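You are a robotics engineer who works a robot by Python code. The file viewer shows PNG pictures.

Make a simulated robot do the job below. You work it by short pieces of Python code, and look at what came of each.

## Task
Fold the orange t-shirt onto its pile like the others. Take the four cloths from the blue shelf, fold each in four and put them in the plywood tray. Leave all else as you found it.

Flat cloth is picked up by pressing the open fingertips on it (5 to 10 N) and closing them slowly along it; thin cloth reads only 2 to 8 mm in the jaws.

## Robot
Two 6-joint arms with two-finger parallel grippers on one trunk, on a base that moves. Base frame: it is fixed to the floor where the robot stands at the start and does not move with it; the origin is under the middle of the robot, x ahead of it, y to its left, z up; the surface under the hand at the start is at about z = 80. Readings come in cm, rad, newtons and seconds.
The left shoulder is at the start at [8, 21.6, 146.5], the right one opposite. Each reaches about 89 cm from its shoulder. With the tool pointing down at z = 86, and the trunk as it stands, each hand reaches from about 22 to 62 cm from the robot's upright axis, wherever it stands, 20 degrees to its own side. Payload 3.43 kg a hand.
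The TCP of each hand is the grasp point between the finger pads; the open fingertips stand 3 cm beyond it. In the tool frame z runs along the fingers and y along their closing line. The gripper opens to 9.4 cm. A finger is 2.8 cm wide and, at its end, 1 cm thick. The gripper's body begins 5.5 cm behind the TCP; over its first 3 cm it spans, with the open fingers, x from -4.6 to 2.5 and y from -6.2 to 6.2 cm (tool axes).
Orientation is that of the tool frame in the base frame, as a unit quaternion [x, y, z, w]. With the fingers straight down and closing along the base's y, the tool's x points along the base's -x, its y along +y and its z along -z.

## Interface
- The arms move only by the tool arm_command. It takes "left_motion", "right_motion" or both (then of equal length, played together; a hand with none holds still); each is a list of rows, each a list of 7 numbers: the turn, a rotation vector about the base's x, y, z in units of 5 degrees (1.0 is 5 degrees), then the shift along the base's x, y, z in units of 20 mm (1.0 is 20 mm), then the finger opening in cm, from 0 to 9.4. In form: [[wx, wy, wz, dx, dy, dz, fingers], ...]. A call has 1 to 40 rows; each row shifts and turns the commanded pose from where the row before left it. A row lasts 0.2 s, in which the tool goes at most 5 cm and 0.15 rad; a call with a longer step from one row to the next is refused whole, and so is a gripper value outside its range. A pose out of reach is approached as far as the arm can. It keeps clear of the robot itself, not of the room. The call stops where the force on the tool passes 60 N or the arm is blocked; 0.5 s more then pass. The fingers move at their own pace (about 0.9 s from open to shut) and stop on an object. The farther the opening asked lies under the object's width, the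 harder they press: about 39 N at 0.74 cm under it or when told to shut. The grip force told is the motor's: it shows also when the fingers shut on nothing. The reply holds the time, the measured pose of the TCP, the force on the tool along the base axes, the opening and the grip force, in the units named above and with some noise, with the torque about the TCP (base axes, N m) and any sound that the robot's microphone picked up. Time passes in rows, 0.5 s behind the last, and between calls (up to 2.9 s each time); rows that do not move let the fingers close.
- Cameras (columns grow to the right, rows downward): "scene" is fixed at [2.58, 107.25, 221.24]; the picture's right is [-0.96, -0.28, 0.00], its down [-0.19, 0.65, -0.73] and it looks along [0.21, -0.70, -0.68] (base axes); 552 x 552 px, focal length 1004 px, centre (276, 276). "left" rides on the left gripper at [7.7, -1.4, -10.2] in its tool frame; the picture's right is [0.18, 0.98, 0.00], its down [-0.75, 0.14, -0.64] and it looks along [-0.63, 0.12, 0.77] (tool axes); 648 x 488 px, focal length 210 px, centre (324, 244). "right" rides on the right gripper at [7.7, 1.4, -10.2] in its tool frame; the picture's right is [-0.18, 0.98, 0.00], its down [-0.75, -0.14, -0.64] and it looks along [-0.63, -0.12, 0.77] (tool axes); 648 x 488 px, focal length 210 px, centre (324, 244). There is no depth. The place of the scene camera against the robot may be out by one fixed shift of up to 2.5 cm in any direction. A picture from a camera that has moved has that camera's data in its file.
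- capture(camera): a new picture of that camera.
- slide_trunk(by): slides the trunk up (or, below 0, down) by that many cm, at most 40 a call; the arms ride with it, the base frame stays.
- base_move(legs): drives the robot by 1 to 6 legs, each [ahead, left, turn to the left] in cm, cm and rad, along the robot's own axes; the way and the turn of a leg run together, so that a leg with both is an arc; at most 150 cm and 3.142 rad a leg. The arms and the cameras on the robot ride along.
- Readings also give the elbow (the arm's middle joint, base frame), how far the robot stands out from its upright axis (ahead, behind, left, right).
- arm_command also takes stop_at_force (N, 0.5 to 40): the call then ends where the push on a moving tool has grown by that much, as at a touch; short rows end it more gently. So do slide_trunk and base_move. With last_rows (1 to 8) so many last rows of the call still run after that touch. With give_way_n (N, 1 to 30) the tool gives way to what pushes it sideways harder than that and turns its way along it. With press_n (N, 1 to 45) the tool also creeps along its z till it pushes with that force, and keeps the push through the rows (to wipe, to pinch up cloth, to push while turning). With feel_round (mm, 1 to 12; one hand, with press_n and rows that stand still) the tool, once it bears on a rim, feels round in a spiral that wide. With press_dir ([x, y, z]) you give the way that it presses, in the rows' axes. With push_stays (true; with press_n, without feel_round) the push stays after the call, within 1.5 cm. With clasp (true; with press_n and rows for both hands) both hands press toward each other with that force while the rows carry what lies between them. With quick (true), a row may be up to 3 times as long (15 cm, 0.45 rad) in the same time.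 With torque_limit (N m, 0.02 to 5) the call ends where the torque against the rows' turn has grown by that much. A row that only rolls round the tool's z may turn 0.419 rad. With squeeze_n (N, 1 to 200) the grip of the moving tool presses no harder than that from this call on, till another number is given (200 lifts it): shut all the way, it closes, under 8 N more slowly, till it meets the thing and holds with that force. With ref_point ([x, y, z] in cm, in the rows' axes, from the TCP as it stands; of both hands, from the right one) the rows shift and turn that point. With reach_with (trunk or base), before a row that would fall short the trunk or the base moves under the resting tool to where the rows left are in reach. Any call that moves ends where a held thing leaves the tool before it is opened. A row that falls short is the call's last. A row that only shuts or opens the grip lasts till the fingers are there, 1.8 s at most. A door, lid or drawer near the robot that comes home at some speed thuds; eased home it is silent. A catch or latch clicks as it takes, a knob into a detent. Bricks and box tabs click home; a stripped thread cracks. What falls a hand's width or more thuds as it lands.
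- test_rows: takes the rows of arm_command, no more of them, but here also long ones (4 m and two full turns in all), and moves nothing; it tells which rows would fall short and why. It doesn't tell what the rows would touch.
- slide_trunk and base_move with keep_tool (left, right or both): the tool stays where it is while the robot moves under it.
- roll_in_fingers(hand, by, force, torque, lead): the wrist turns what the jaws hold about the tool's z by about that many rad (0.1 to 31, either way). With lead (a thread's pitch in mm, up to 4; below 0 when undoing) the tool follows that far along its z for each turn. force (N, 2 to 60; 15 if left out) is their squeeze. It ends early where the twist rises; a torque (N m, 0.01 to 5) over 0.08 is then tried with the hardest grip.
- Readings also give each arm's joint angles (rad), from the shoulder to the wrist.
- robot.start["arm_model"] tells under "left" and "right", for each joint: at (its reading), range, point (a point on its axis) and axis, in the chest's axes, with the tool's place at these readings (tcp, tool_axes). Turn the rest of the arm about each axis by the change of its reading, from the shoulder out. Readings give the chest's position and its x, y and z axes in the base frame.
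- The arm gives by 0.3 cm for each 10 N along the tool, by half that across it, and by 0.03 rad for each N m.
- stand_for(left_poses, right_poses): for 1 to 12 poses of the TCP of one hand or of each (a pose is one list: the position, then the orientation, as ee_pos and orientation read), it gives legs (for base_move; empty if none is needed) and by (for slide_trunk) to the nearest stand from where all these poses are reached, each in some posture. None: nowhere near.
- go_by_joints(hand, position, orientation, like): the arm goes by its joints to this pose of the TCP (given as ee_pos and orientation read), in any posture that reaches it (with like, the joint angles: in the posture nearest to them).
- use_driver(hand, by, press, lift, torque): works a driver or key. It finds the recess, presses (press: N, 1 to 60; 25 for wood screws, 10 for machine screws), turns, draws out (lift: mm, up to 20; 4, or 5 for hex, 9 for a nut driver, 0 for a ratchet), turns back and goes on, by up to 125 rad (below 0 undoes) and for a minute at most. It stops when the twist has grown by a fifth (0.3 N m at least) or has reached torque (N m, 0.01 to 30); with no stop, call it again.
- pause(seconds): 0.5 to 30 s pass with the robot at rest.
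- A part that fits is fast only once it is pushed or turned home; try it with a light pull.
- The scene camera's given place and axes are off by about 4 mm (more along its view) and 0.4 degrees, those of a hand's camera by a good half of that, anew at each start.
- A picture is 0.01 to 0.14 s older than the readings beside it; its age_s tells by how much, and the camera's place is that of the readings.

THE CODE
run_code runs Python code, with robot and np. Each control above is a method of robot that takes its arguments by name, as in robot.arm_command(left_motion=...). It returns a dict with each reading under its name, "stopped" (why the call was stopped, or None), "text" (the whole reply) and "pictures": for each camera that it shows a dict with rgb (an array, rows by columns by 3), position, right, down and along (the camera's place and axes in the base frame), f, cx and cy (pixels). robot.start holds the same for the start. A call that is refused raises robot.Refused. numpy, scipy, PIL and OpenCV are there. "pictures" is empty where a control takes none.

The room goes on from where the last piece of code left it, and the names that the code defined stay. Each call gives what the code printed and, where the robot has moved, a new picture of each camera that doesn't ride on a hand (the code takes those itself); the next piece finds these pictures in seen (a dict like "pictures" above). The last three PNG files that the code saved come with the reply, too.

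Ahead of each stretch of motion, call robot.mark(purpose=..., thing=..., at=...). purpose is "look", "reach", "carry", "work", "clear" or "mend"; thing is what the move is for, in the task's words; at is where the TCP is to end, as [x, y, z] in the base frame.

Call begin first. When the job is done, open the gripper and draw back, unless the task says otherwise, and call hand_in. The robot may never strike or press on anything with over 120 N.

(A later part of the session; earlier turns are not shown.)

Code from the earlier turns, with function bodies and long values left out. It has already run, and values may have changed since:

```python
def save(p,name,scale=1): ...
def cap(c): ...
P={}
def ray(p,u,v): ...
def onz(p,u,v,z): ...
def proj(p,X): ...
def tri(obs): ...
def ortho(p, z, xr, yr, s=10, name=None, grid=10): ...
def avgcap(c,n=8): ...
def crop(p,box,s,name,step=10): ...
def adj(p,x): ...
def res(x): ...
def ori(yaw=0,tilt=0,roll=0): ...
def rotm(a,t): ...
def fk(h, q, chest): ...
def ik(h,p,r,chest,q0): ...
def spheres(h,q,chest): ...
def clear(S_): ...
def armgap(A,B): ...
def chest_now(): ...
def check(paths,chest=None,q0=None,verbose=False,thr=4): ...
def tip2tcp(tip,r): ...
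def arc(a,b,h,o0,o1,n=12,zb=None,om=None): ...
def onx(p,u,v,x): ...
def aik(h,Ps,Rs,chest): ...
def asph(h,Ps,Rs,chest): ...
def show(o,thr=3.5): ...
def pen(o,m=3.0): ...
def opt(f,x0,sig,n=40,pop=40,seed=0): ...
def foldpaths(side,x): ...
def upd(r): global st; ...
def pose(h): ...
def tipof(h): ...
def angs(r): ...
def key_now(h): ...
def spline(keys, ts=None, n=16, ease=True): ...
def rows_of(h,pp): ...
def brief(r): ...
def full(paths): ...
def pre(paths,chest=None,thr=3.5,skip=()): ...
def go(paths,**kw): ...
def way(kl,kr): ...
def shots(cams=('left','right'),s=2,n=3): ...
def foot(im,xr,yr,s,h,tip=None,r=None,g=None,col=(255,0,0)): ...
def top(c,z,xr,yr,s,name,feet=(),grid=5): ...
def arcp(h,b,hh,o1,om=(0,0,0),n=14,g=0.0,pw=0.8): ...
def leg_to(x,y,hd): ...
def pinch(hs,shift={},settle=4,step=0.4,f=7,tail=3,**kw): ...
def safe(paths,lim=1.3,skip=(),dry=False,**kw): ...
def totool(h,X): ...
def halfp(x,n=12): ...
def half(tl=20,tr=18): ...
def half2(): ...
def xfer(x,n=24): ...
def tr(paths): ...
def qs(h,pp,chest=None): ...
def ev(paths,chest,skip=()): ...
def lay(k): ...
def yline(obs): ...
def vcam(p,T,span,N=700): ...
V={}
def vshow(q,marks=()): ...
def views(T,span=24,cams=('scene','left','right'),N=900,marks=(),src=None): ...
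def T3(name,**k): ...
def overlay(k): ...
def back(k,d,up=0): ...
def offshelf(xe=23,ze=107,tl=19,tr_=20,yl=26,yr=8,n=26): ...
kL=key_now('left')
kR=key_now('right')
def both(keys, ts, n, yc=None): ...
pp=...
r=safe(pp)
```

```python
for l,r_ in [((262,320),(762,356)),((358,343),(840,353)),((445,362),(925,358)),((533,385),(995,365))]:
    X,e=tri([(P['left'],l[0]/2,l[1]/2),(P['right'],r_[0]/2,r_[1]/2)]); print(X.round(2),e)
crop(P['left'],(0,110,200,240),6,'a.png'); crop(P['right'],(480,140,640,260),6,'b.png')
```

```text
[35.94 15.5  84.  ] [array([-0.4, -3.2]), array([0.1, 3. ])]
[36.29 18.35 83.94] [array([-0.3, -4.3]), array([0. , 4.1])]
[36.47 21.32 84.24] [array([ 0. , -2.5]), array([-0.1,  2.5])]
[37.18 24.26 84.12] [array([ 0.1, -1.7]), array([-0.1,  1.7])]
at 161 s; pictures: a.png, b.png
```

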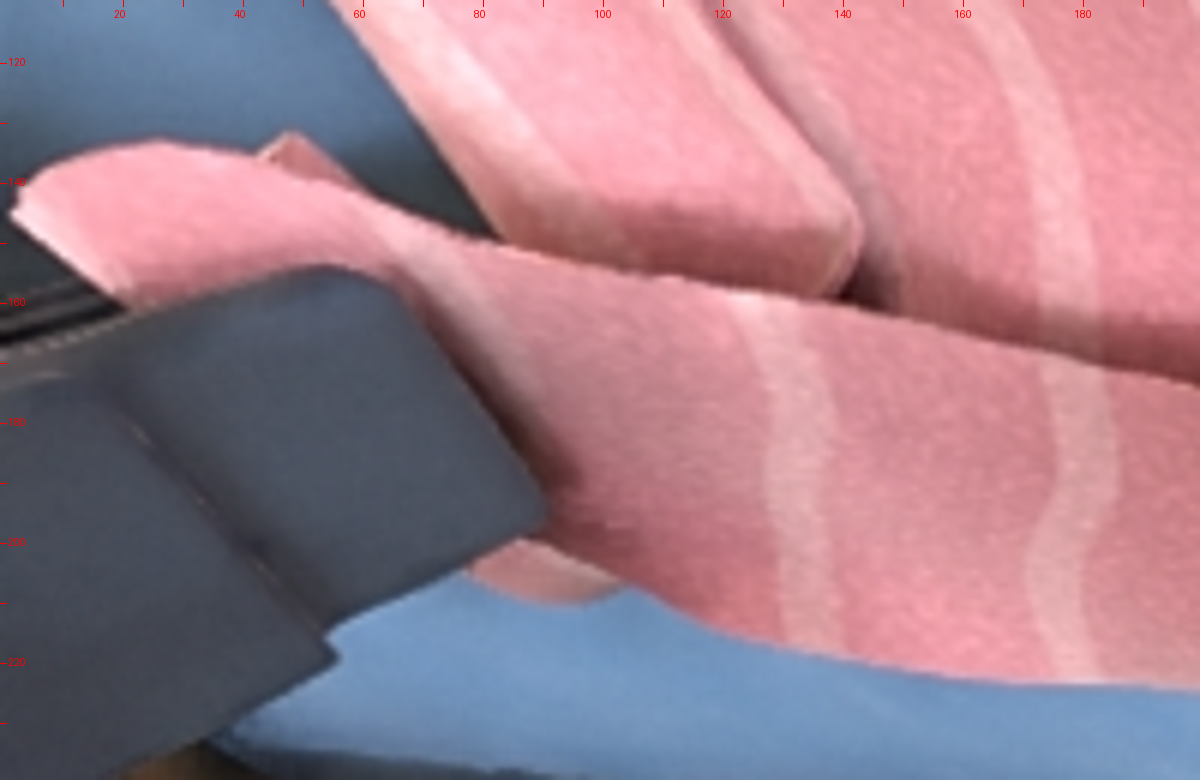

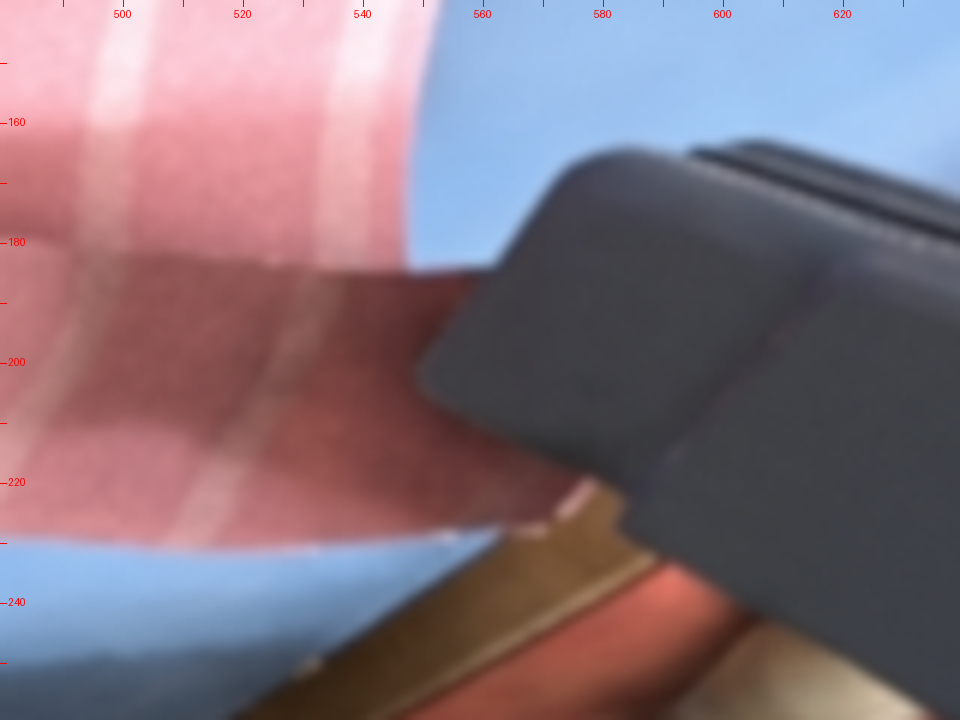

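```python
def pairpath(endL,endR,dyaw,tiltE,zs,n=14,fr=(0,0.4,0.8,1.0),ts=(0,0.38,0.75,1.0)):
    kL=key_now('left'); kR=key_now('right')
    c0=(np.array(kL[:2])+kR[:2])/2; d0=np.array(kL[:2])-kR[:2]; c1=(np.array(endL)+endR)/2; d1=np.array(endL)-endR
    a0=np.arctan2(d0[1],d0[0]); a1=np.arctan2(d1[1],d1[0]); L=[kL]; Rr=[kR]
    for f,z in zip(fr[1:],zs):
        c=c0+(c1-c0)*f; a=a0+(a1-a0)*f; w=(np.linalg.norm(d0)+(np.linalg.norm(d1)-np.linalg.norm(d0))*f)/2; u=np.array([np.cos(a),np.sin(a)])
        L.append([*(c+w*u),z,kL[3]+dyaw*f,kL[4]+(tiltE-kL[4])*f,kL[5],0]); Rr.append([*(c-w*u),z,kR[3]+dyaw*f,kR[4]+(tiltE-kR[4])*f,kR[5],0])
    return {'left':spline(L,ts,n),'right':spline(Rr,ts,n)}
pp=pairpath([23.0,25.1],[27.9,8.75],14,14,[86,84.2,81.5])
robot.mark(purpose='work',thing='pink cloth',at=[24.7,16.9,84.4])
r=safe(pp,skip=('table',))
if r: shots(('scene','left','right'))
```

```text
{'r:pile': (3.1, 14, 'body')}
   left rows 14 max step 1.59 0.027
   right rows 14 max step 1.09 0.027
t 164.7 stopped: None chest [-12.03  12.05 150.11  -0.  ]
  left tip [22.97 25.14 81.47] ang [11.8 14.2  0.2] F [1.8, -1.3, 1.3] gap 0.21 grip 27.4
  right tip [27.88  8.79 81.56] ang [20.1 14.  -0. ] F [-0.4, 0.0, -1.4] gap 0.27 grip 27.1
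  >> left joints allow a turn about the tool's z of: [3.665, -2.269]
  >> right joints allow a turn about the tool's z of: [2.793, -3.142]
at 165 s; pictures: scene, scene.png, left.png, right.png
```

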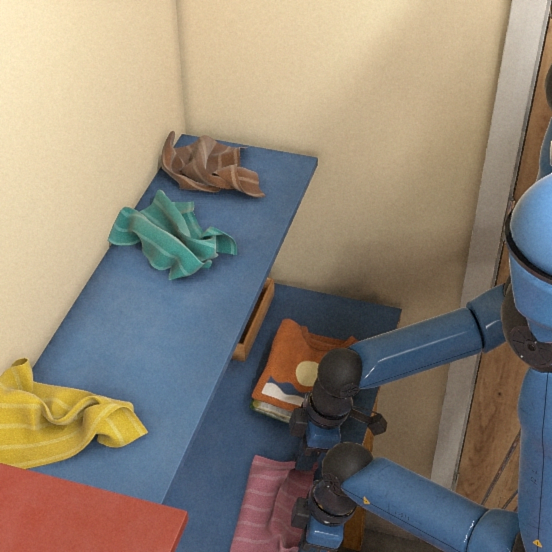

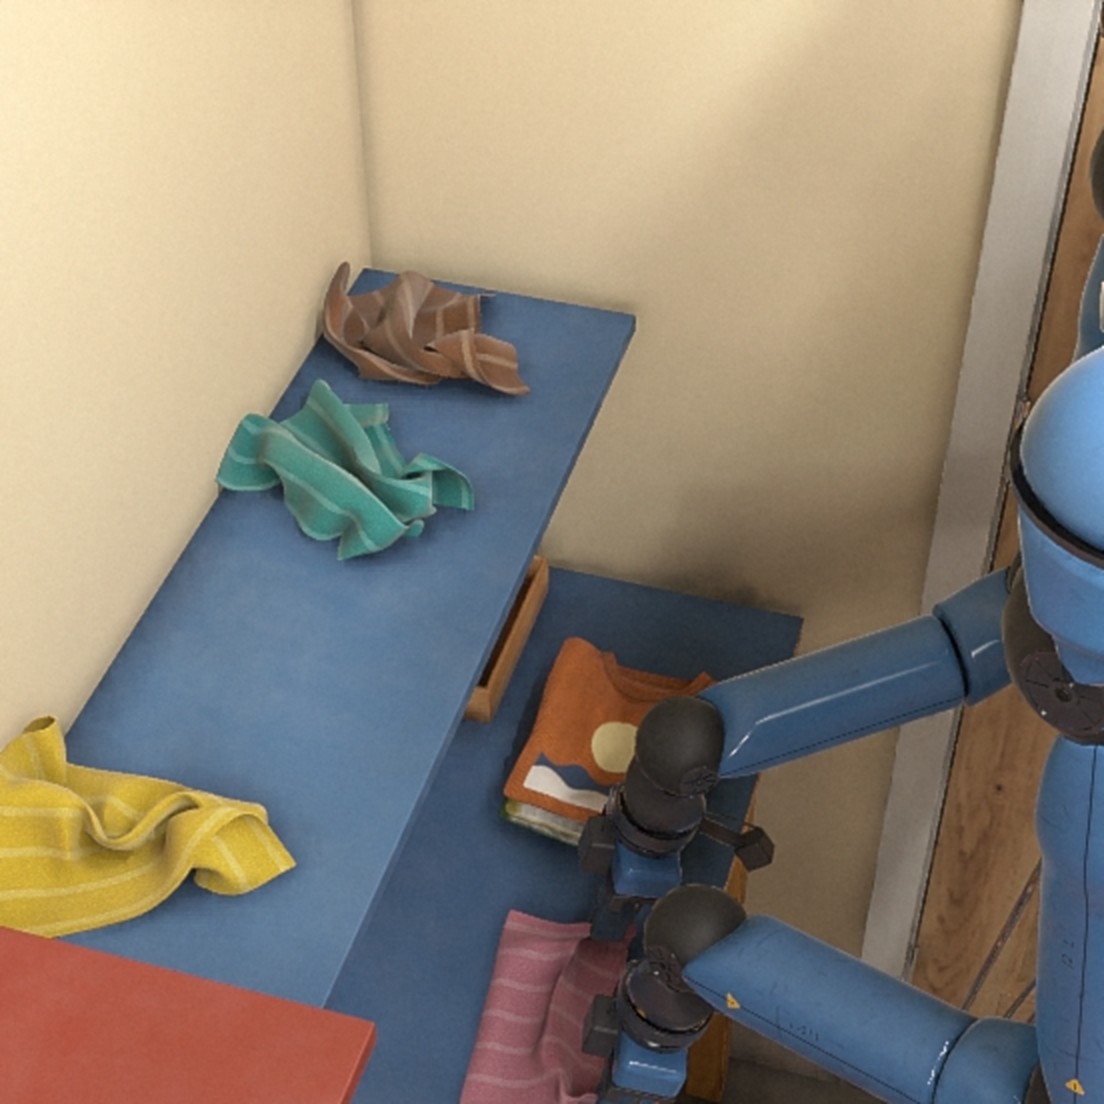

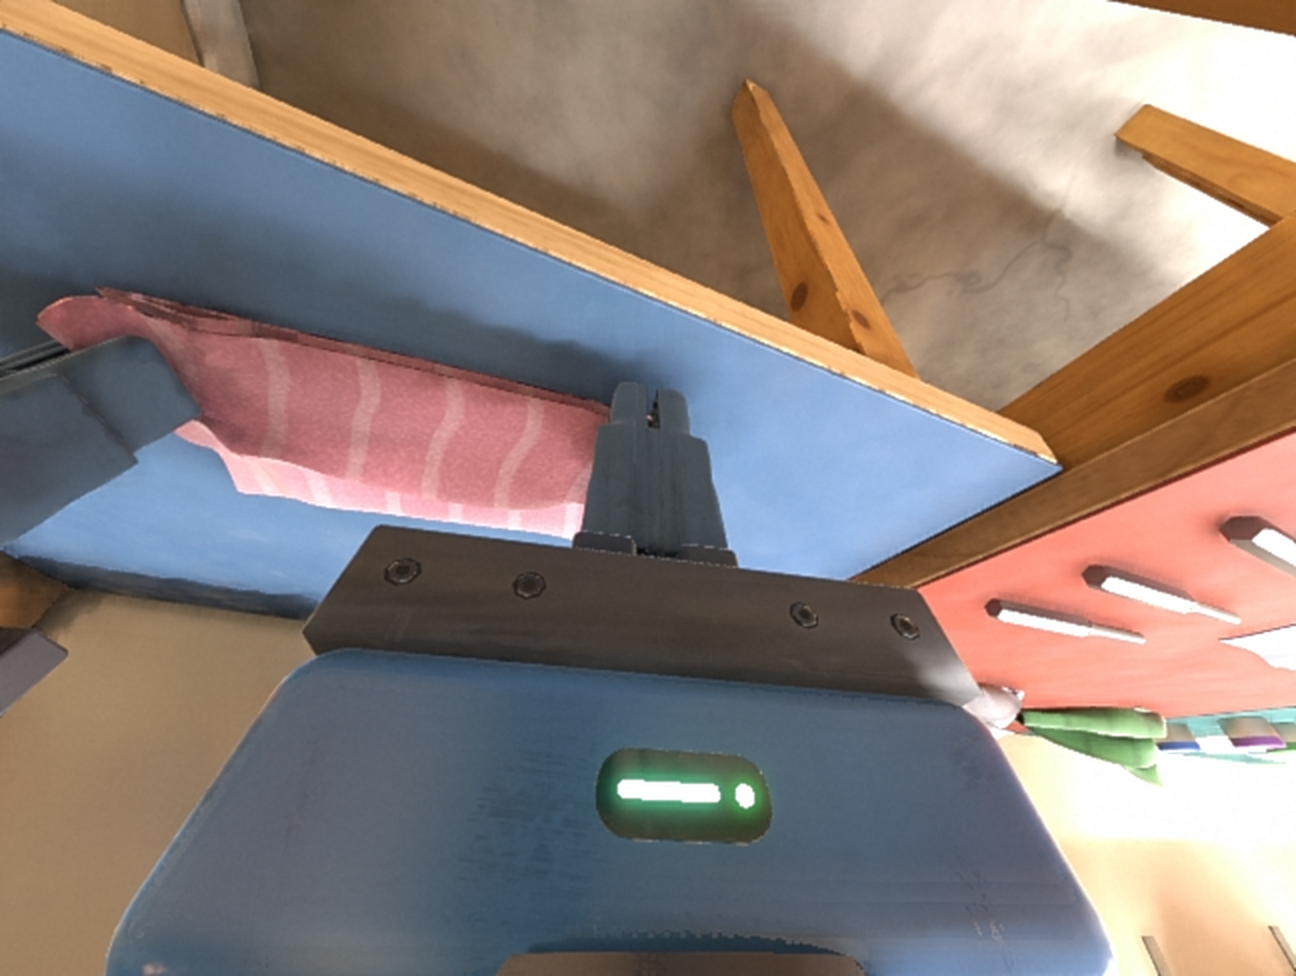

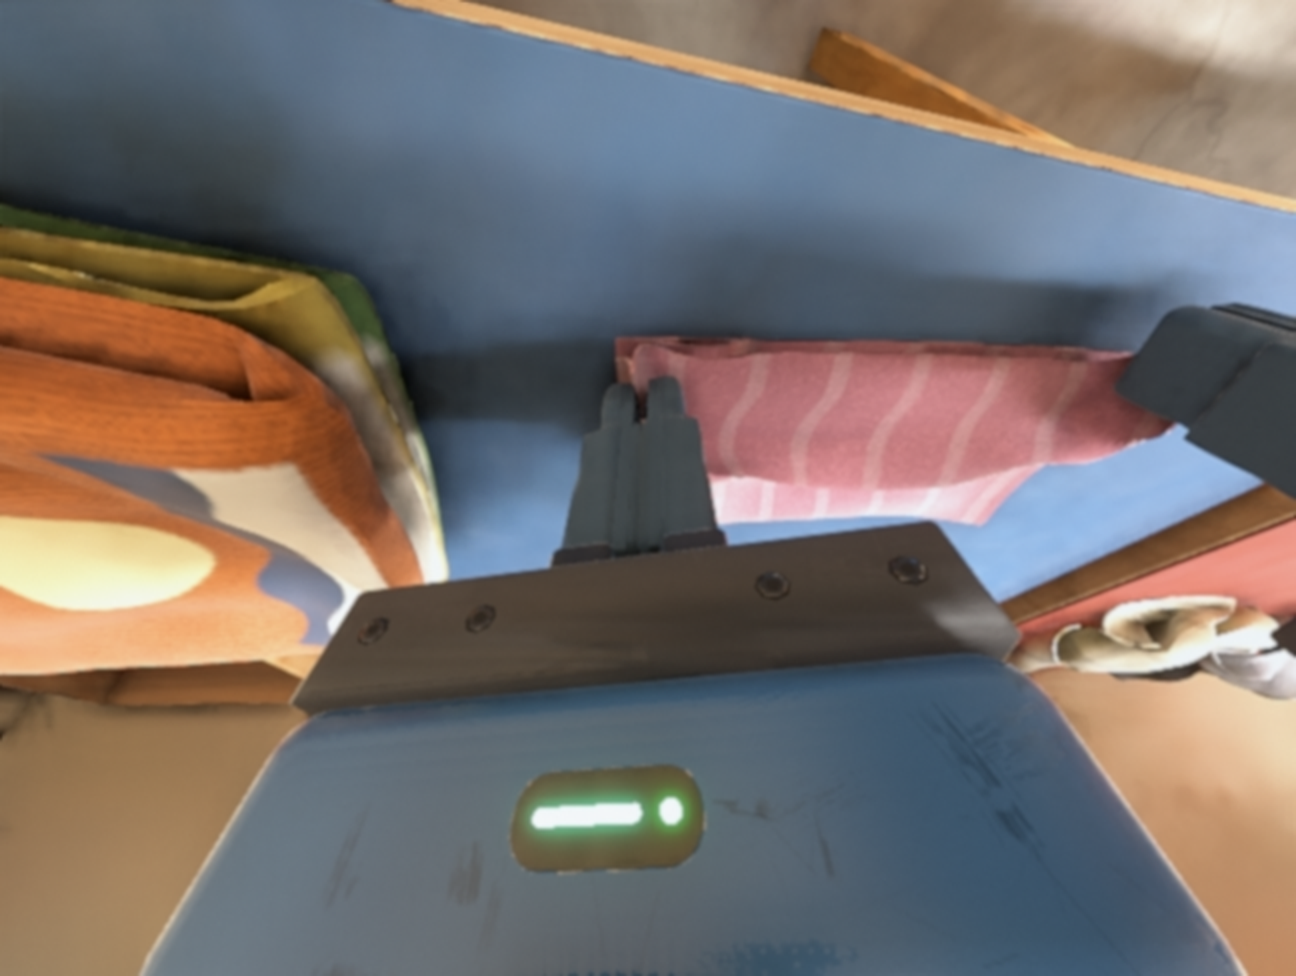

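```python
kL=key_now('left'); kR=key_now('right'); print(np.round(kL,1),np.round(kR,1))
L=[kL,[22.9,25.6,81.5,kL[3],kL[4],0,1.5],[22.8,26.3,81.8,kL[3],kL[4],0,3.0],[22.5,28,85.5,10,14,0,3.2],[22,33,93,4,16,0,3.2]]
Rr=[kR,[28.0,8.4,81.6,kR[3],kR[4],0,1.5],[28.1,7.9,81.9,kR[3],kR[4],0,3.0],[28.2,8.3,86,18,12,0,3.4],[29,14.5,89.5,10,4,0,4.0]]
ts=[0,2,4.5,8,13]
pp={'left':spline(L,ts,13,ease=False),'right':spline(Rr,ts,13,ease=False)}
robot.mark(purpose='clear',thing='pink cloth',at=[29,14.5,92.5])
r=safe(pp,skip=('table',))
if r:
    shots(('scene','left','right'))
    a=top('scene',80.4,(15,45),(0,35),26,'a.png'); b=top('left',80.4,(15,45),(0,35),26,'b.png'); c=top('right',80.4,(15,45),(0,35),26,'c.png')
```

```text
[23.  25.1 81.5 11.8 14.2  0.2  0. ] [27.9  8.8 81.6 20.1 14.  -0.   0. ]
{'r:pile': (3.0, 3, 'body')}
   left rows 13 max step 2.13 0.029
   right rows 13 max step 1.96 0.052
t 168.3 stopped: None chest [-12.02  12.07 150.11  -0.  ]
  left tip [22.12 32.95 92.97] ang [ 4.  15.9  0.1] F [-0.6, -0.2, 0.5] gap 3.12 grip 0.0
  right tip [28.96 14.44 89.49] ang [10.1  4.5 -0.3] F [0.6, 0.6, -2.4] gap 3.96 grip 0.0
  >> left joints allow a turn about the tool's z of: [3.142, -2.793]
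  >> right joints allow a turn about the tool's z of: [2.443, -3.491]
at 168 s; pictures: scene, a.png, b.png, c.png
```

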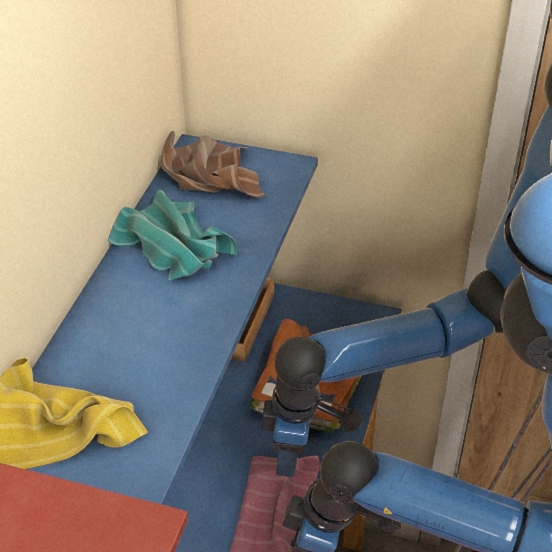

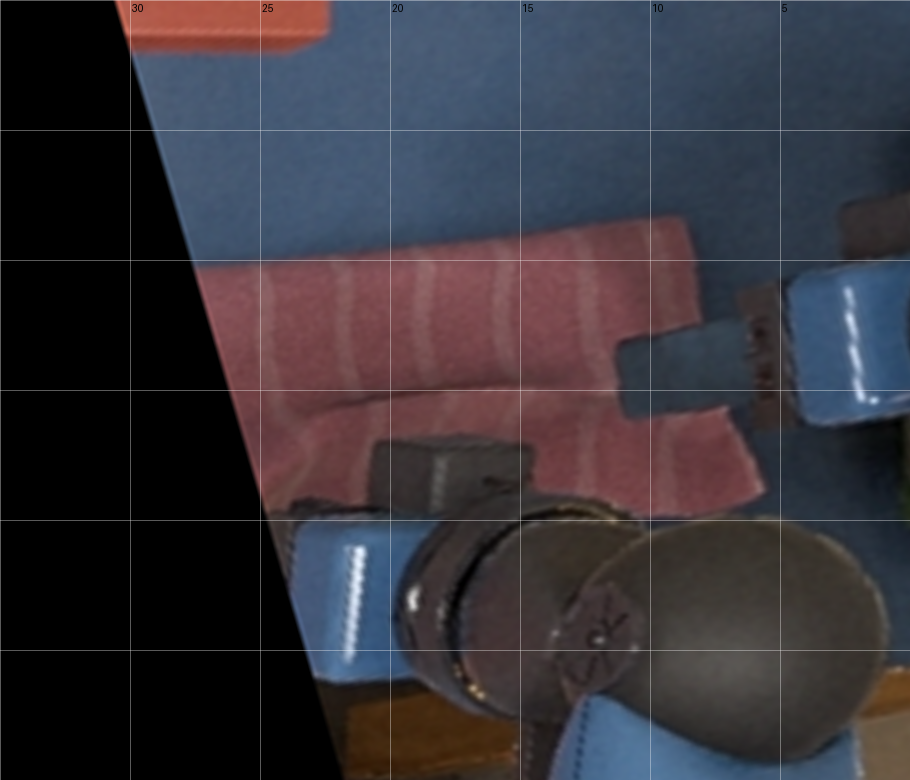

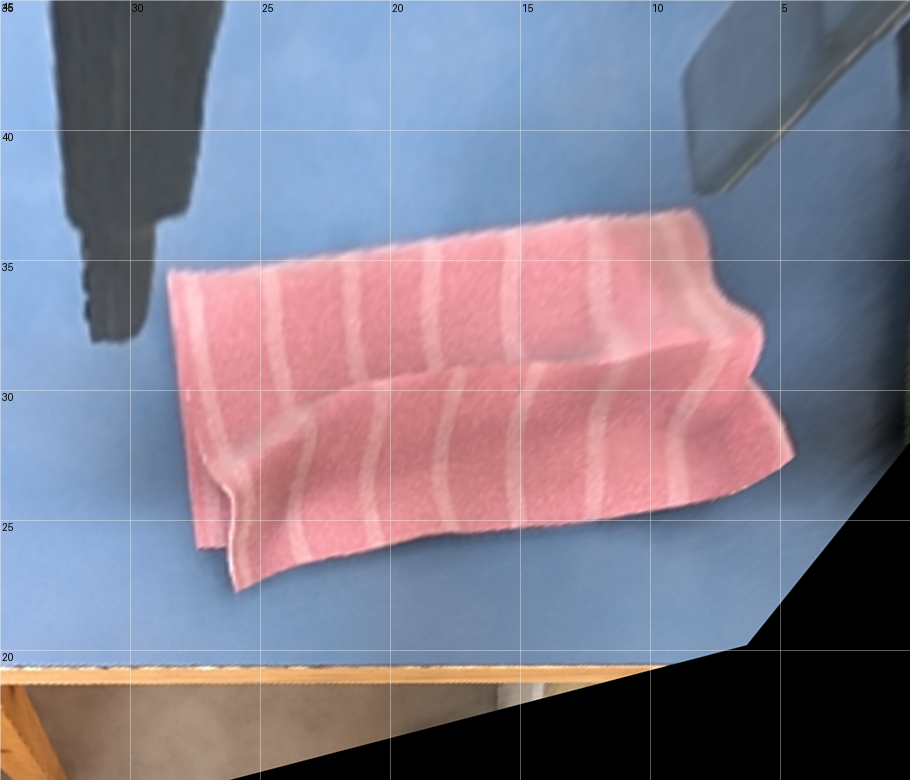

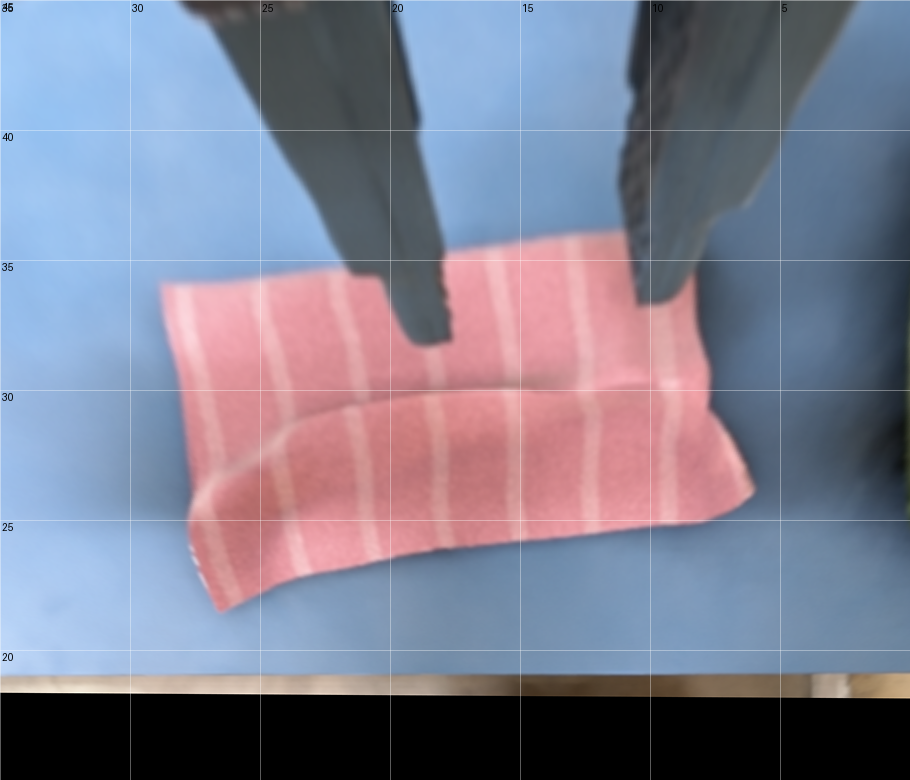

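```python
shots(('scene','left','right'),n=6)
views([30,9,81],span=18)
```

```text
at 168 s; pictures: a.png, b.png, c.png
```

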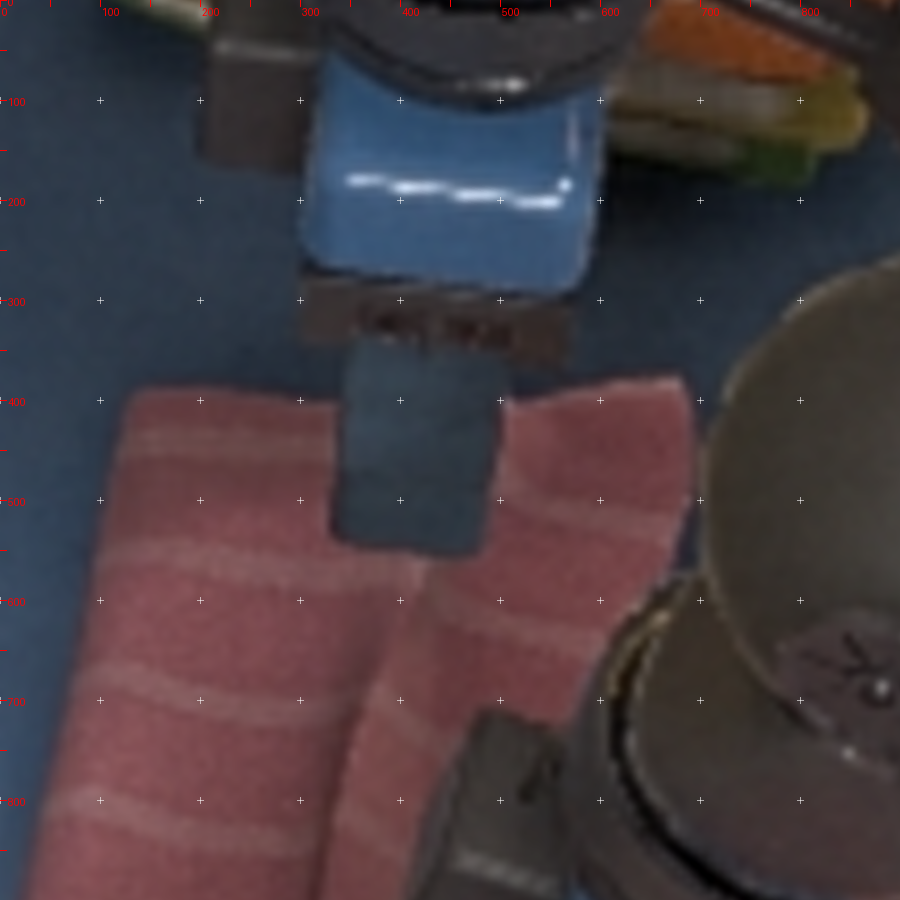

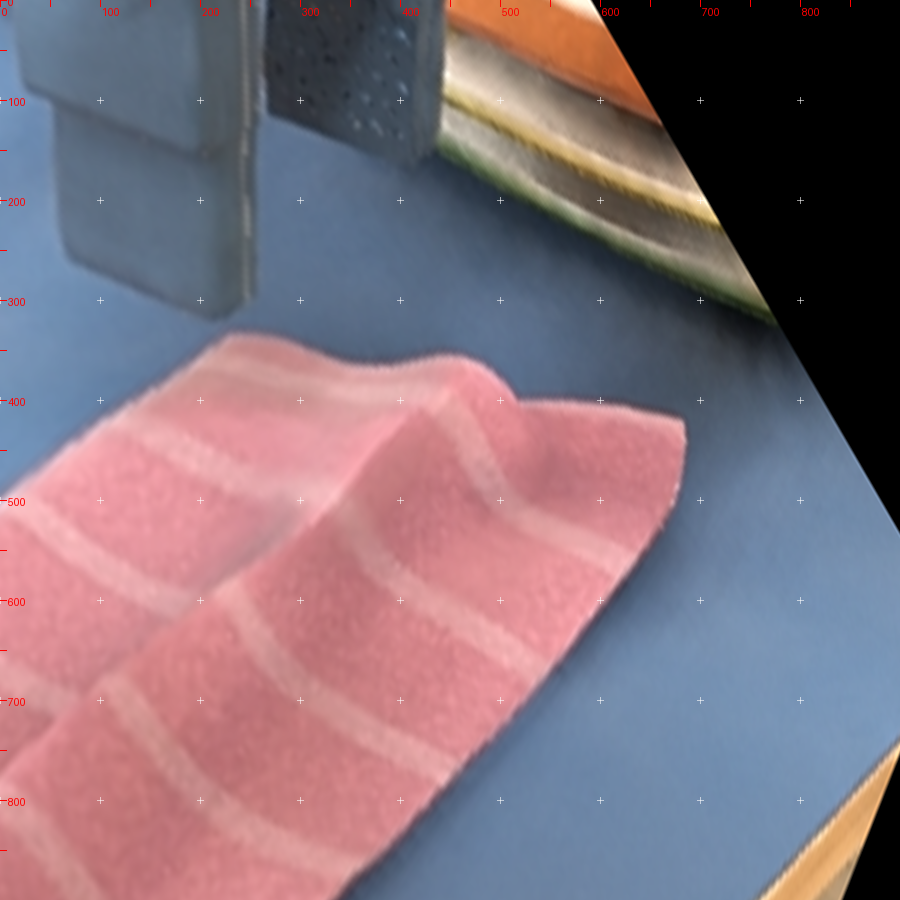

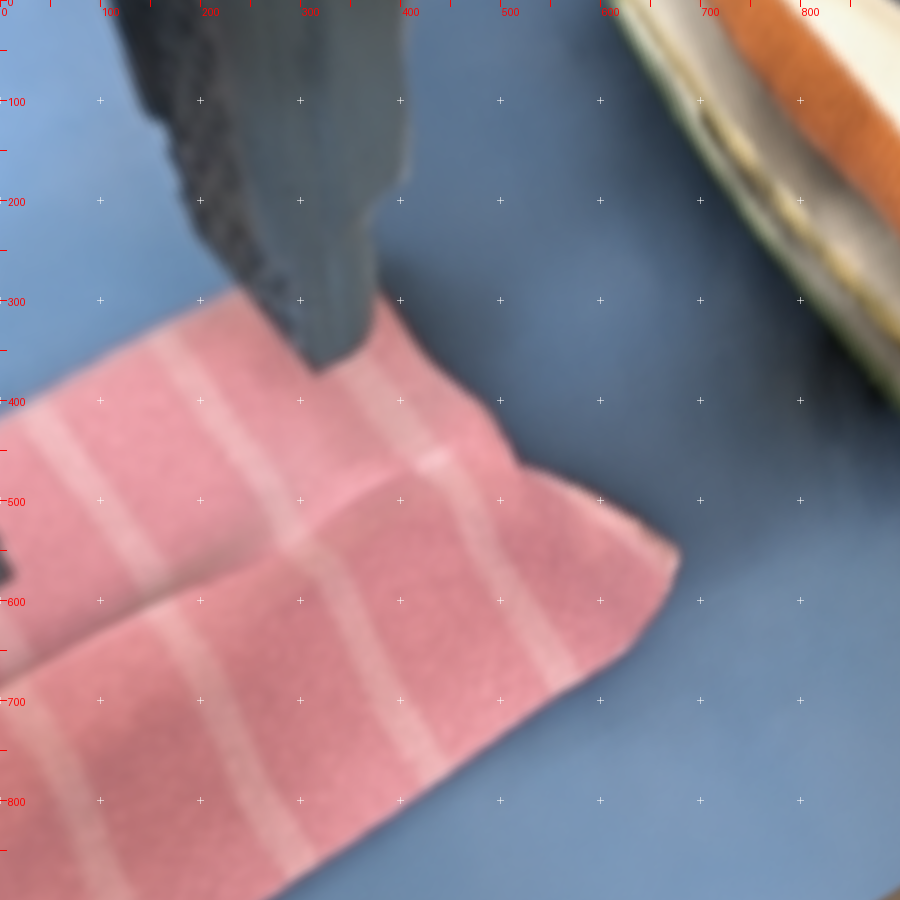

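```python
views([25,26,81],span=14)
```

```text
at 168 s; pictures: a.png, b.png, c.png
```

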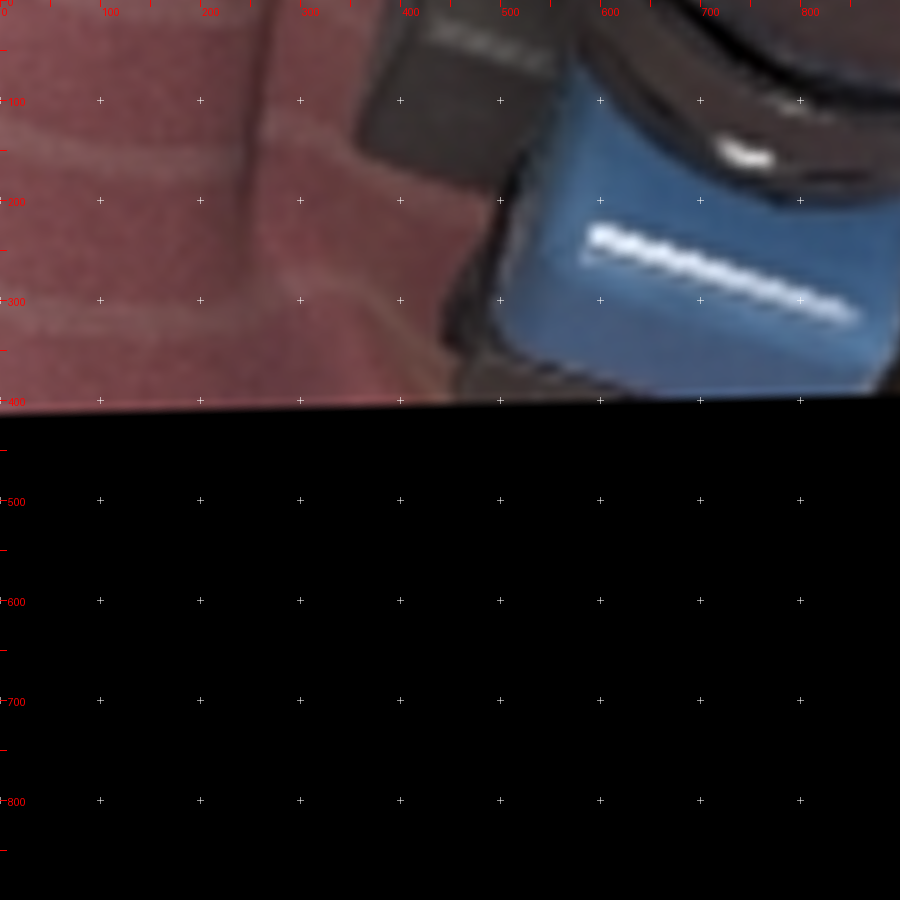

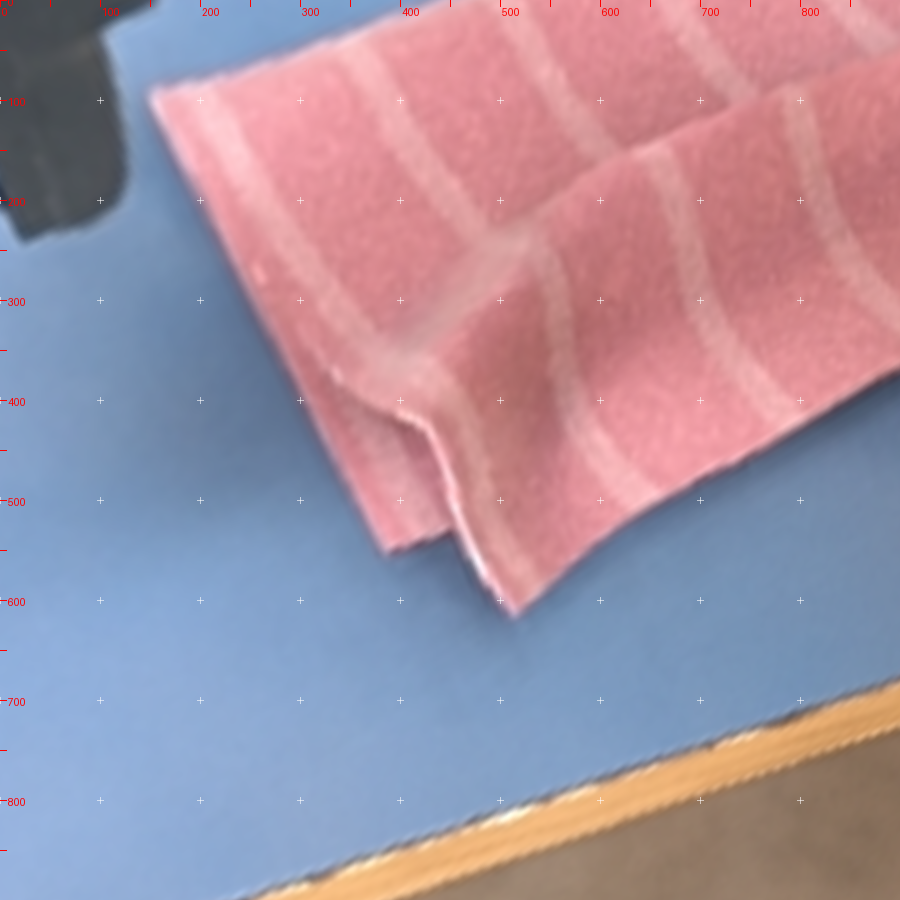

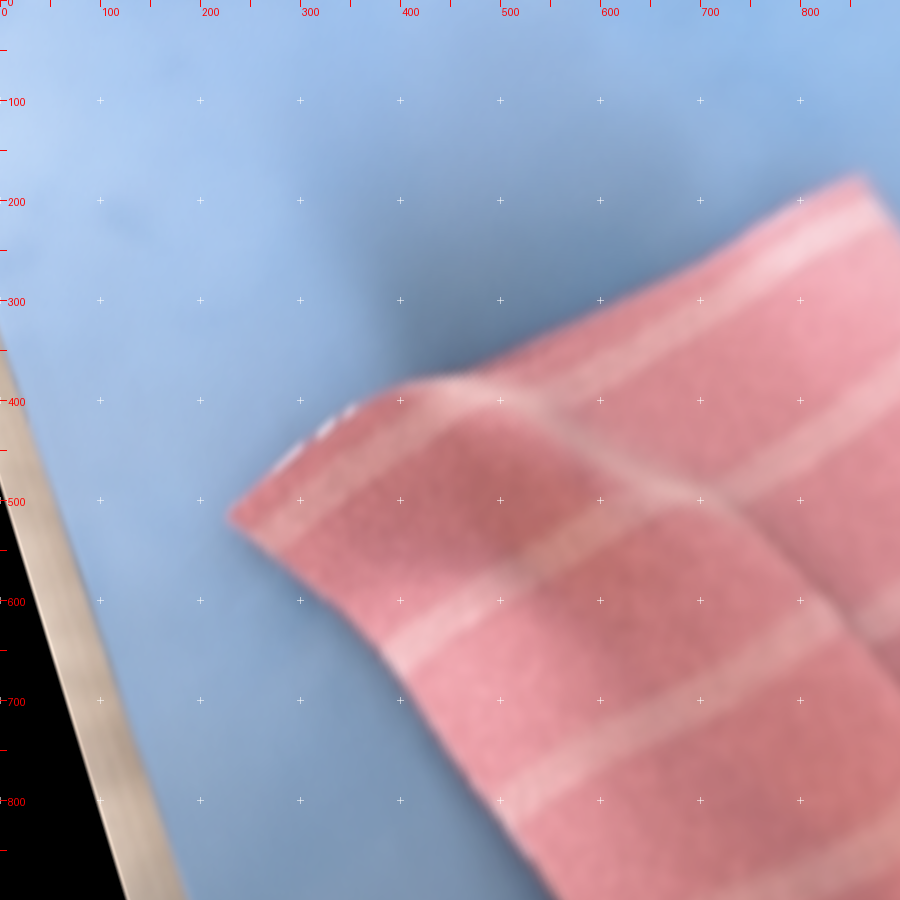

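```python
A=T3('A',l=(514,617),r=(226,515))
T3('s1 hem',l=(535,595),r=(268,546))
T3('s2 hem',l=(645,510),r=(397,660))
T3('s3 hem',l=(790,425),r=(505,820))
T3('s1 crest',l=(440,375),r=(470,392))
T3('s2 crest',l=(535,245),r=(690,495))
T3('s3 crest',l=(655,150),r=(845,620))
T3('fold left',l=(150,92),r=(862,174))
T3('edge crest',l=(428,425),r=(420,380))
print('B',onz(V['l'],385,552,80.1),onz(V['l'],450,528,80.1),onz(V['l'],300,385,80.1))
```

```text
A [21.55 26.1  81.47] [[8.9, 9.1], [7.5, -9.6]]
s1 hem [21.98 25.59 81.05] [[8.6, 8.8], [7.4, -9.6]]
s2 hem [23.13 23.34 80.48] [[6.5, 6.5], [5.9, -7.7]]
s3 hem [23.7  20.53 80.57] [[10.9, 10.1], [10.0, -13.7]]
s1 crest [25.35 26.01 82.5 ] [[1.8, 2.2], [1.7, -2.3]]
s2 crest [27.83 23.53 81.72] [[1.1, 1.3], [1.1, -1.5]]
s3 crest [28.96 20.9  81.79] [[3.7, 4.6], [4.2, -5.7]]
fold left [33.95 28.55 80.89] [[3.3, 5.0], [3.5, -5.2]]
edge crest [24.69 26.48 82.43] [[-1.7, -2.0], [-1.5, 2.1]]
B [24.09309362 27.38652334 80.1       ] [24.16946709 26.28795849 80.1       ] [27.57140031 27.74035681 80.1       ]
at 168 s; pictures: none, as the robot has not moved
```

```python
kL=key_now('left'); kR=key_now('right')
L=[kL,[23,38.5,92,2,12,-4,3.0],[24,40,90,2,8,-8,2.9]]
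Rr=[kR,[25.3,21.5,87.0,9,5,0,4.3],[23.1,24.7,83.6,7,5,0,4.3],[23.05,24.75,80.55,7,5,0,4.3]]
pp={'left':spline(L,[0,1,2],14),'right':spline(Rr,[0,1,1.7,2.3],14)}
safe(pp,dry=True,skip=('table',))
# later poses
pp2={'left':spline([L[-1],[25,33,88,6,3,0,2.9],[25.6,25.6,84,6,0,0,2.9],[25.6,25.6,80.5,6,0,0,2.9]],[0,1,2,2.5],16),
     'right':spline([Rr[-1],[27,20.5,86,10,5,32,0],[29,19,87,12,5,48,0],[29,19,87,12,5,48,0]],[0,1,2,2.5],16)}
o=pre(pp2,skip=('table',))
```

```text
{'l:trunk': (2.5, 5, 'upper'), 'r:in:joint': (1.3, 14, 'j1')}
   left rows 14 max step 1.02 0.019
   right rows 14 max step 1.86 0.014
ok (dry)
{'r:in:joint': (1.3, 0, 'j1')}
   left rows 16 max step 2.14 0.035
   right rows 16 max step 1.53 0.097
at 168 s; pictures: scene
```

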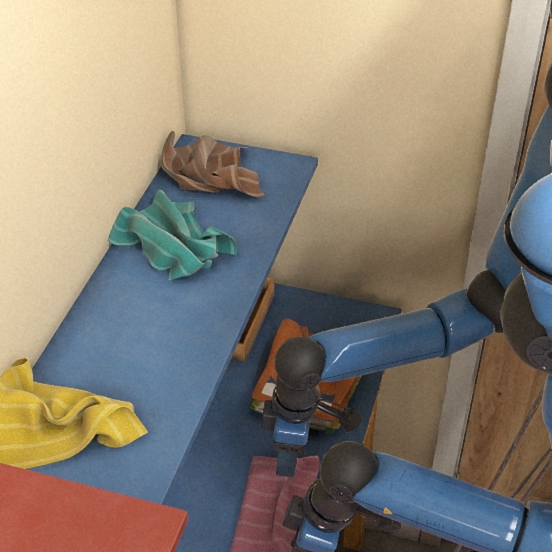

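```python
print({k:round(float(v[0]),1) for k,v in o.items()})
L3=[[25.6,25.6,80.5,6,0,0,0],[25,27,90,-20,0,0,0],[24,30,100,-60,0,4,0],[23,31,106,-90,0,8,0]]
R3=[[29,19,87,12,5,48,0],[27,15,93,35,10,25,0],[24.5,11.5,101,70,5,0,0],[23,10,106,95,0,-8,0]]
o=pre({'left':spline(L3,None,20),'right':spline(R3,None,20)},skip=('table',))
L4=[L3[-1],[24,31,103,-90,0,8,0],[32,31,93,-90,0,20,0],[39,31,86,-90,0,25,0],[31,31,86,-90,0,35,0],[23.5,31,81.3,-90,0,40,0]]
R4=[[k[0],10,k[2],90,0,-k[5],0] for k in L4]
o=pre({'left':spline(L4,None,30),'right':spline(R4,None,30)},skip=())
print(ori(-90,0,40).apply([0,0,1]),ori(90,0,-40).apply([0,0,1]))
```

```text
{'l:joint': 8.8, 'l:reach': 13.0, 'l:dq': 8.4, 'l:shelf': 8.4, 'l:redshelf': 7.7, 'l:back': 32.2, 'l:side': 55.2, 'l:redtable': 14.8, 'l:tray': 37.5, 'l:pile': 18.6, 'l:brk1': 52.5, 'l:brk2': 17.4, 'l:frame': 54.3, 'r:joint': 14.8, 'r:reach': 5.8, 'r:dq': 7.6, 'r:shelf': 6.4, 'r:redshelf': 20.8, 'r:back': 27.3, 'r:side': 19.7, 'r:redtable': 15.6, 'r:tray': 22.5, 'r:pile': 6.3, 'r:brk1': 29.0, 'r:brk2': 23.6, 'r:frame': 18.0, 'arms': 5.7, 'l:trunk': 5.4, 'r:trunk': 11.7, 'l:in:joint': 14.7, 'r:in:joint': 1.3}
{'l:joint': (-0.8, 20, 'j6'), 'r:joint': (-1.3, 20, 'j6'), 'r:shelf': (3.2, 5, 'ball')}
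   left rows 20 max step 2.24 0.15
   right rows 20 max step 1.96 0.152
{'l:joint': (-0.8, 0, 'j6'), 'r:joint': (-1.5, 0, 'j6'), 'r:in:joint': (-0.1, 30, 'j1')}
   left rows 30 max step 3.07 0.058
   right rows 30 max step 3.07 0.058
[ 6.42787610e-01  1.66533454e-16 -7.66044443e-01] [ 6.42787610e-01 -1.66533454e-16 -7.66044443e-01]
at 168 s; pictures: none, as the robot has not moved
```

```python
Rr=[kR,[25.3,21.5,87.0,9,5,0,4.3],[23.1,24.7,83.6,7,5,0,4.3],[23.05,24.75,80.55,7,5,0,4.3]]
pp={'left':spline(L,[0,1,2],14),'right':spline(Rr,[0,1,1.7,2.3],14)}
robot.mark(purpose='mend',thing='pink cloth',at=[22.8,24.7,83.5])
r=safe(pp,skip=('table',))
if r:
    shots(('left','right')); views([23.5,25,81],span=12,cams=('left','right'))
```

```text
{'l:trunk': (2.5, 5, 'upper'), 'r:in:joint': (1.3, 14, 'j1')}
   left rows 14 max step 1.02 0.019
   right rows 14 max step 1.86 0.014
t 172.0 stopped: None chest [-12.02  12.05 150.11  -0.  ]
  left tip [23.99 39.95 90.05] ang [ 2.1  8.1 -7.9] F [-0.6, -0.5, 1.0] gap 2.82 grip 0.0
  right tip [23.01 24.73 80.57] ang [ 6.8  4.7 -0. ] F [0.8, 0.1, 0.3] gap 4.26 grip 0.0
  >> left joints allow a turn about the tool's z of: [2.618, -3.316]
  >> right joints allow a turn about the tool's z of: [2.094, -3.84]
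at 172 s; pictures: scene, right.png, a.png, b.png
```

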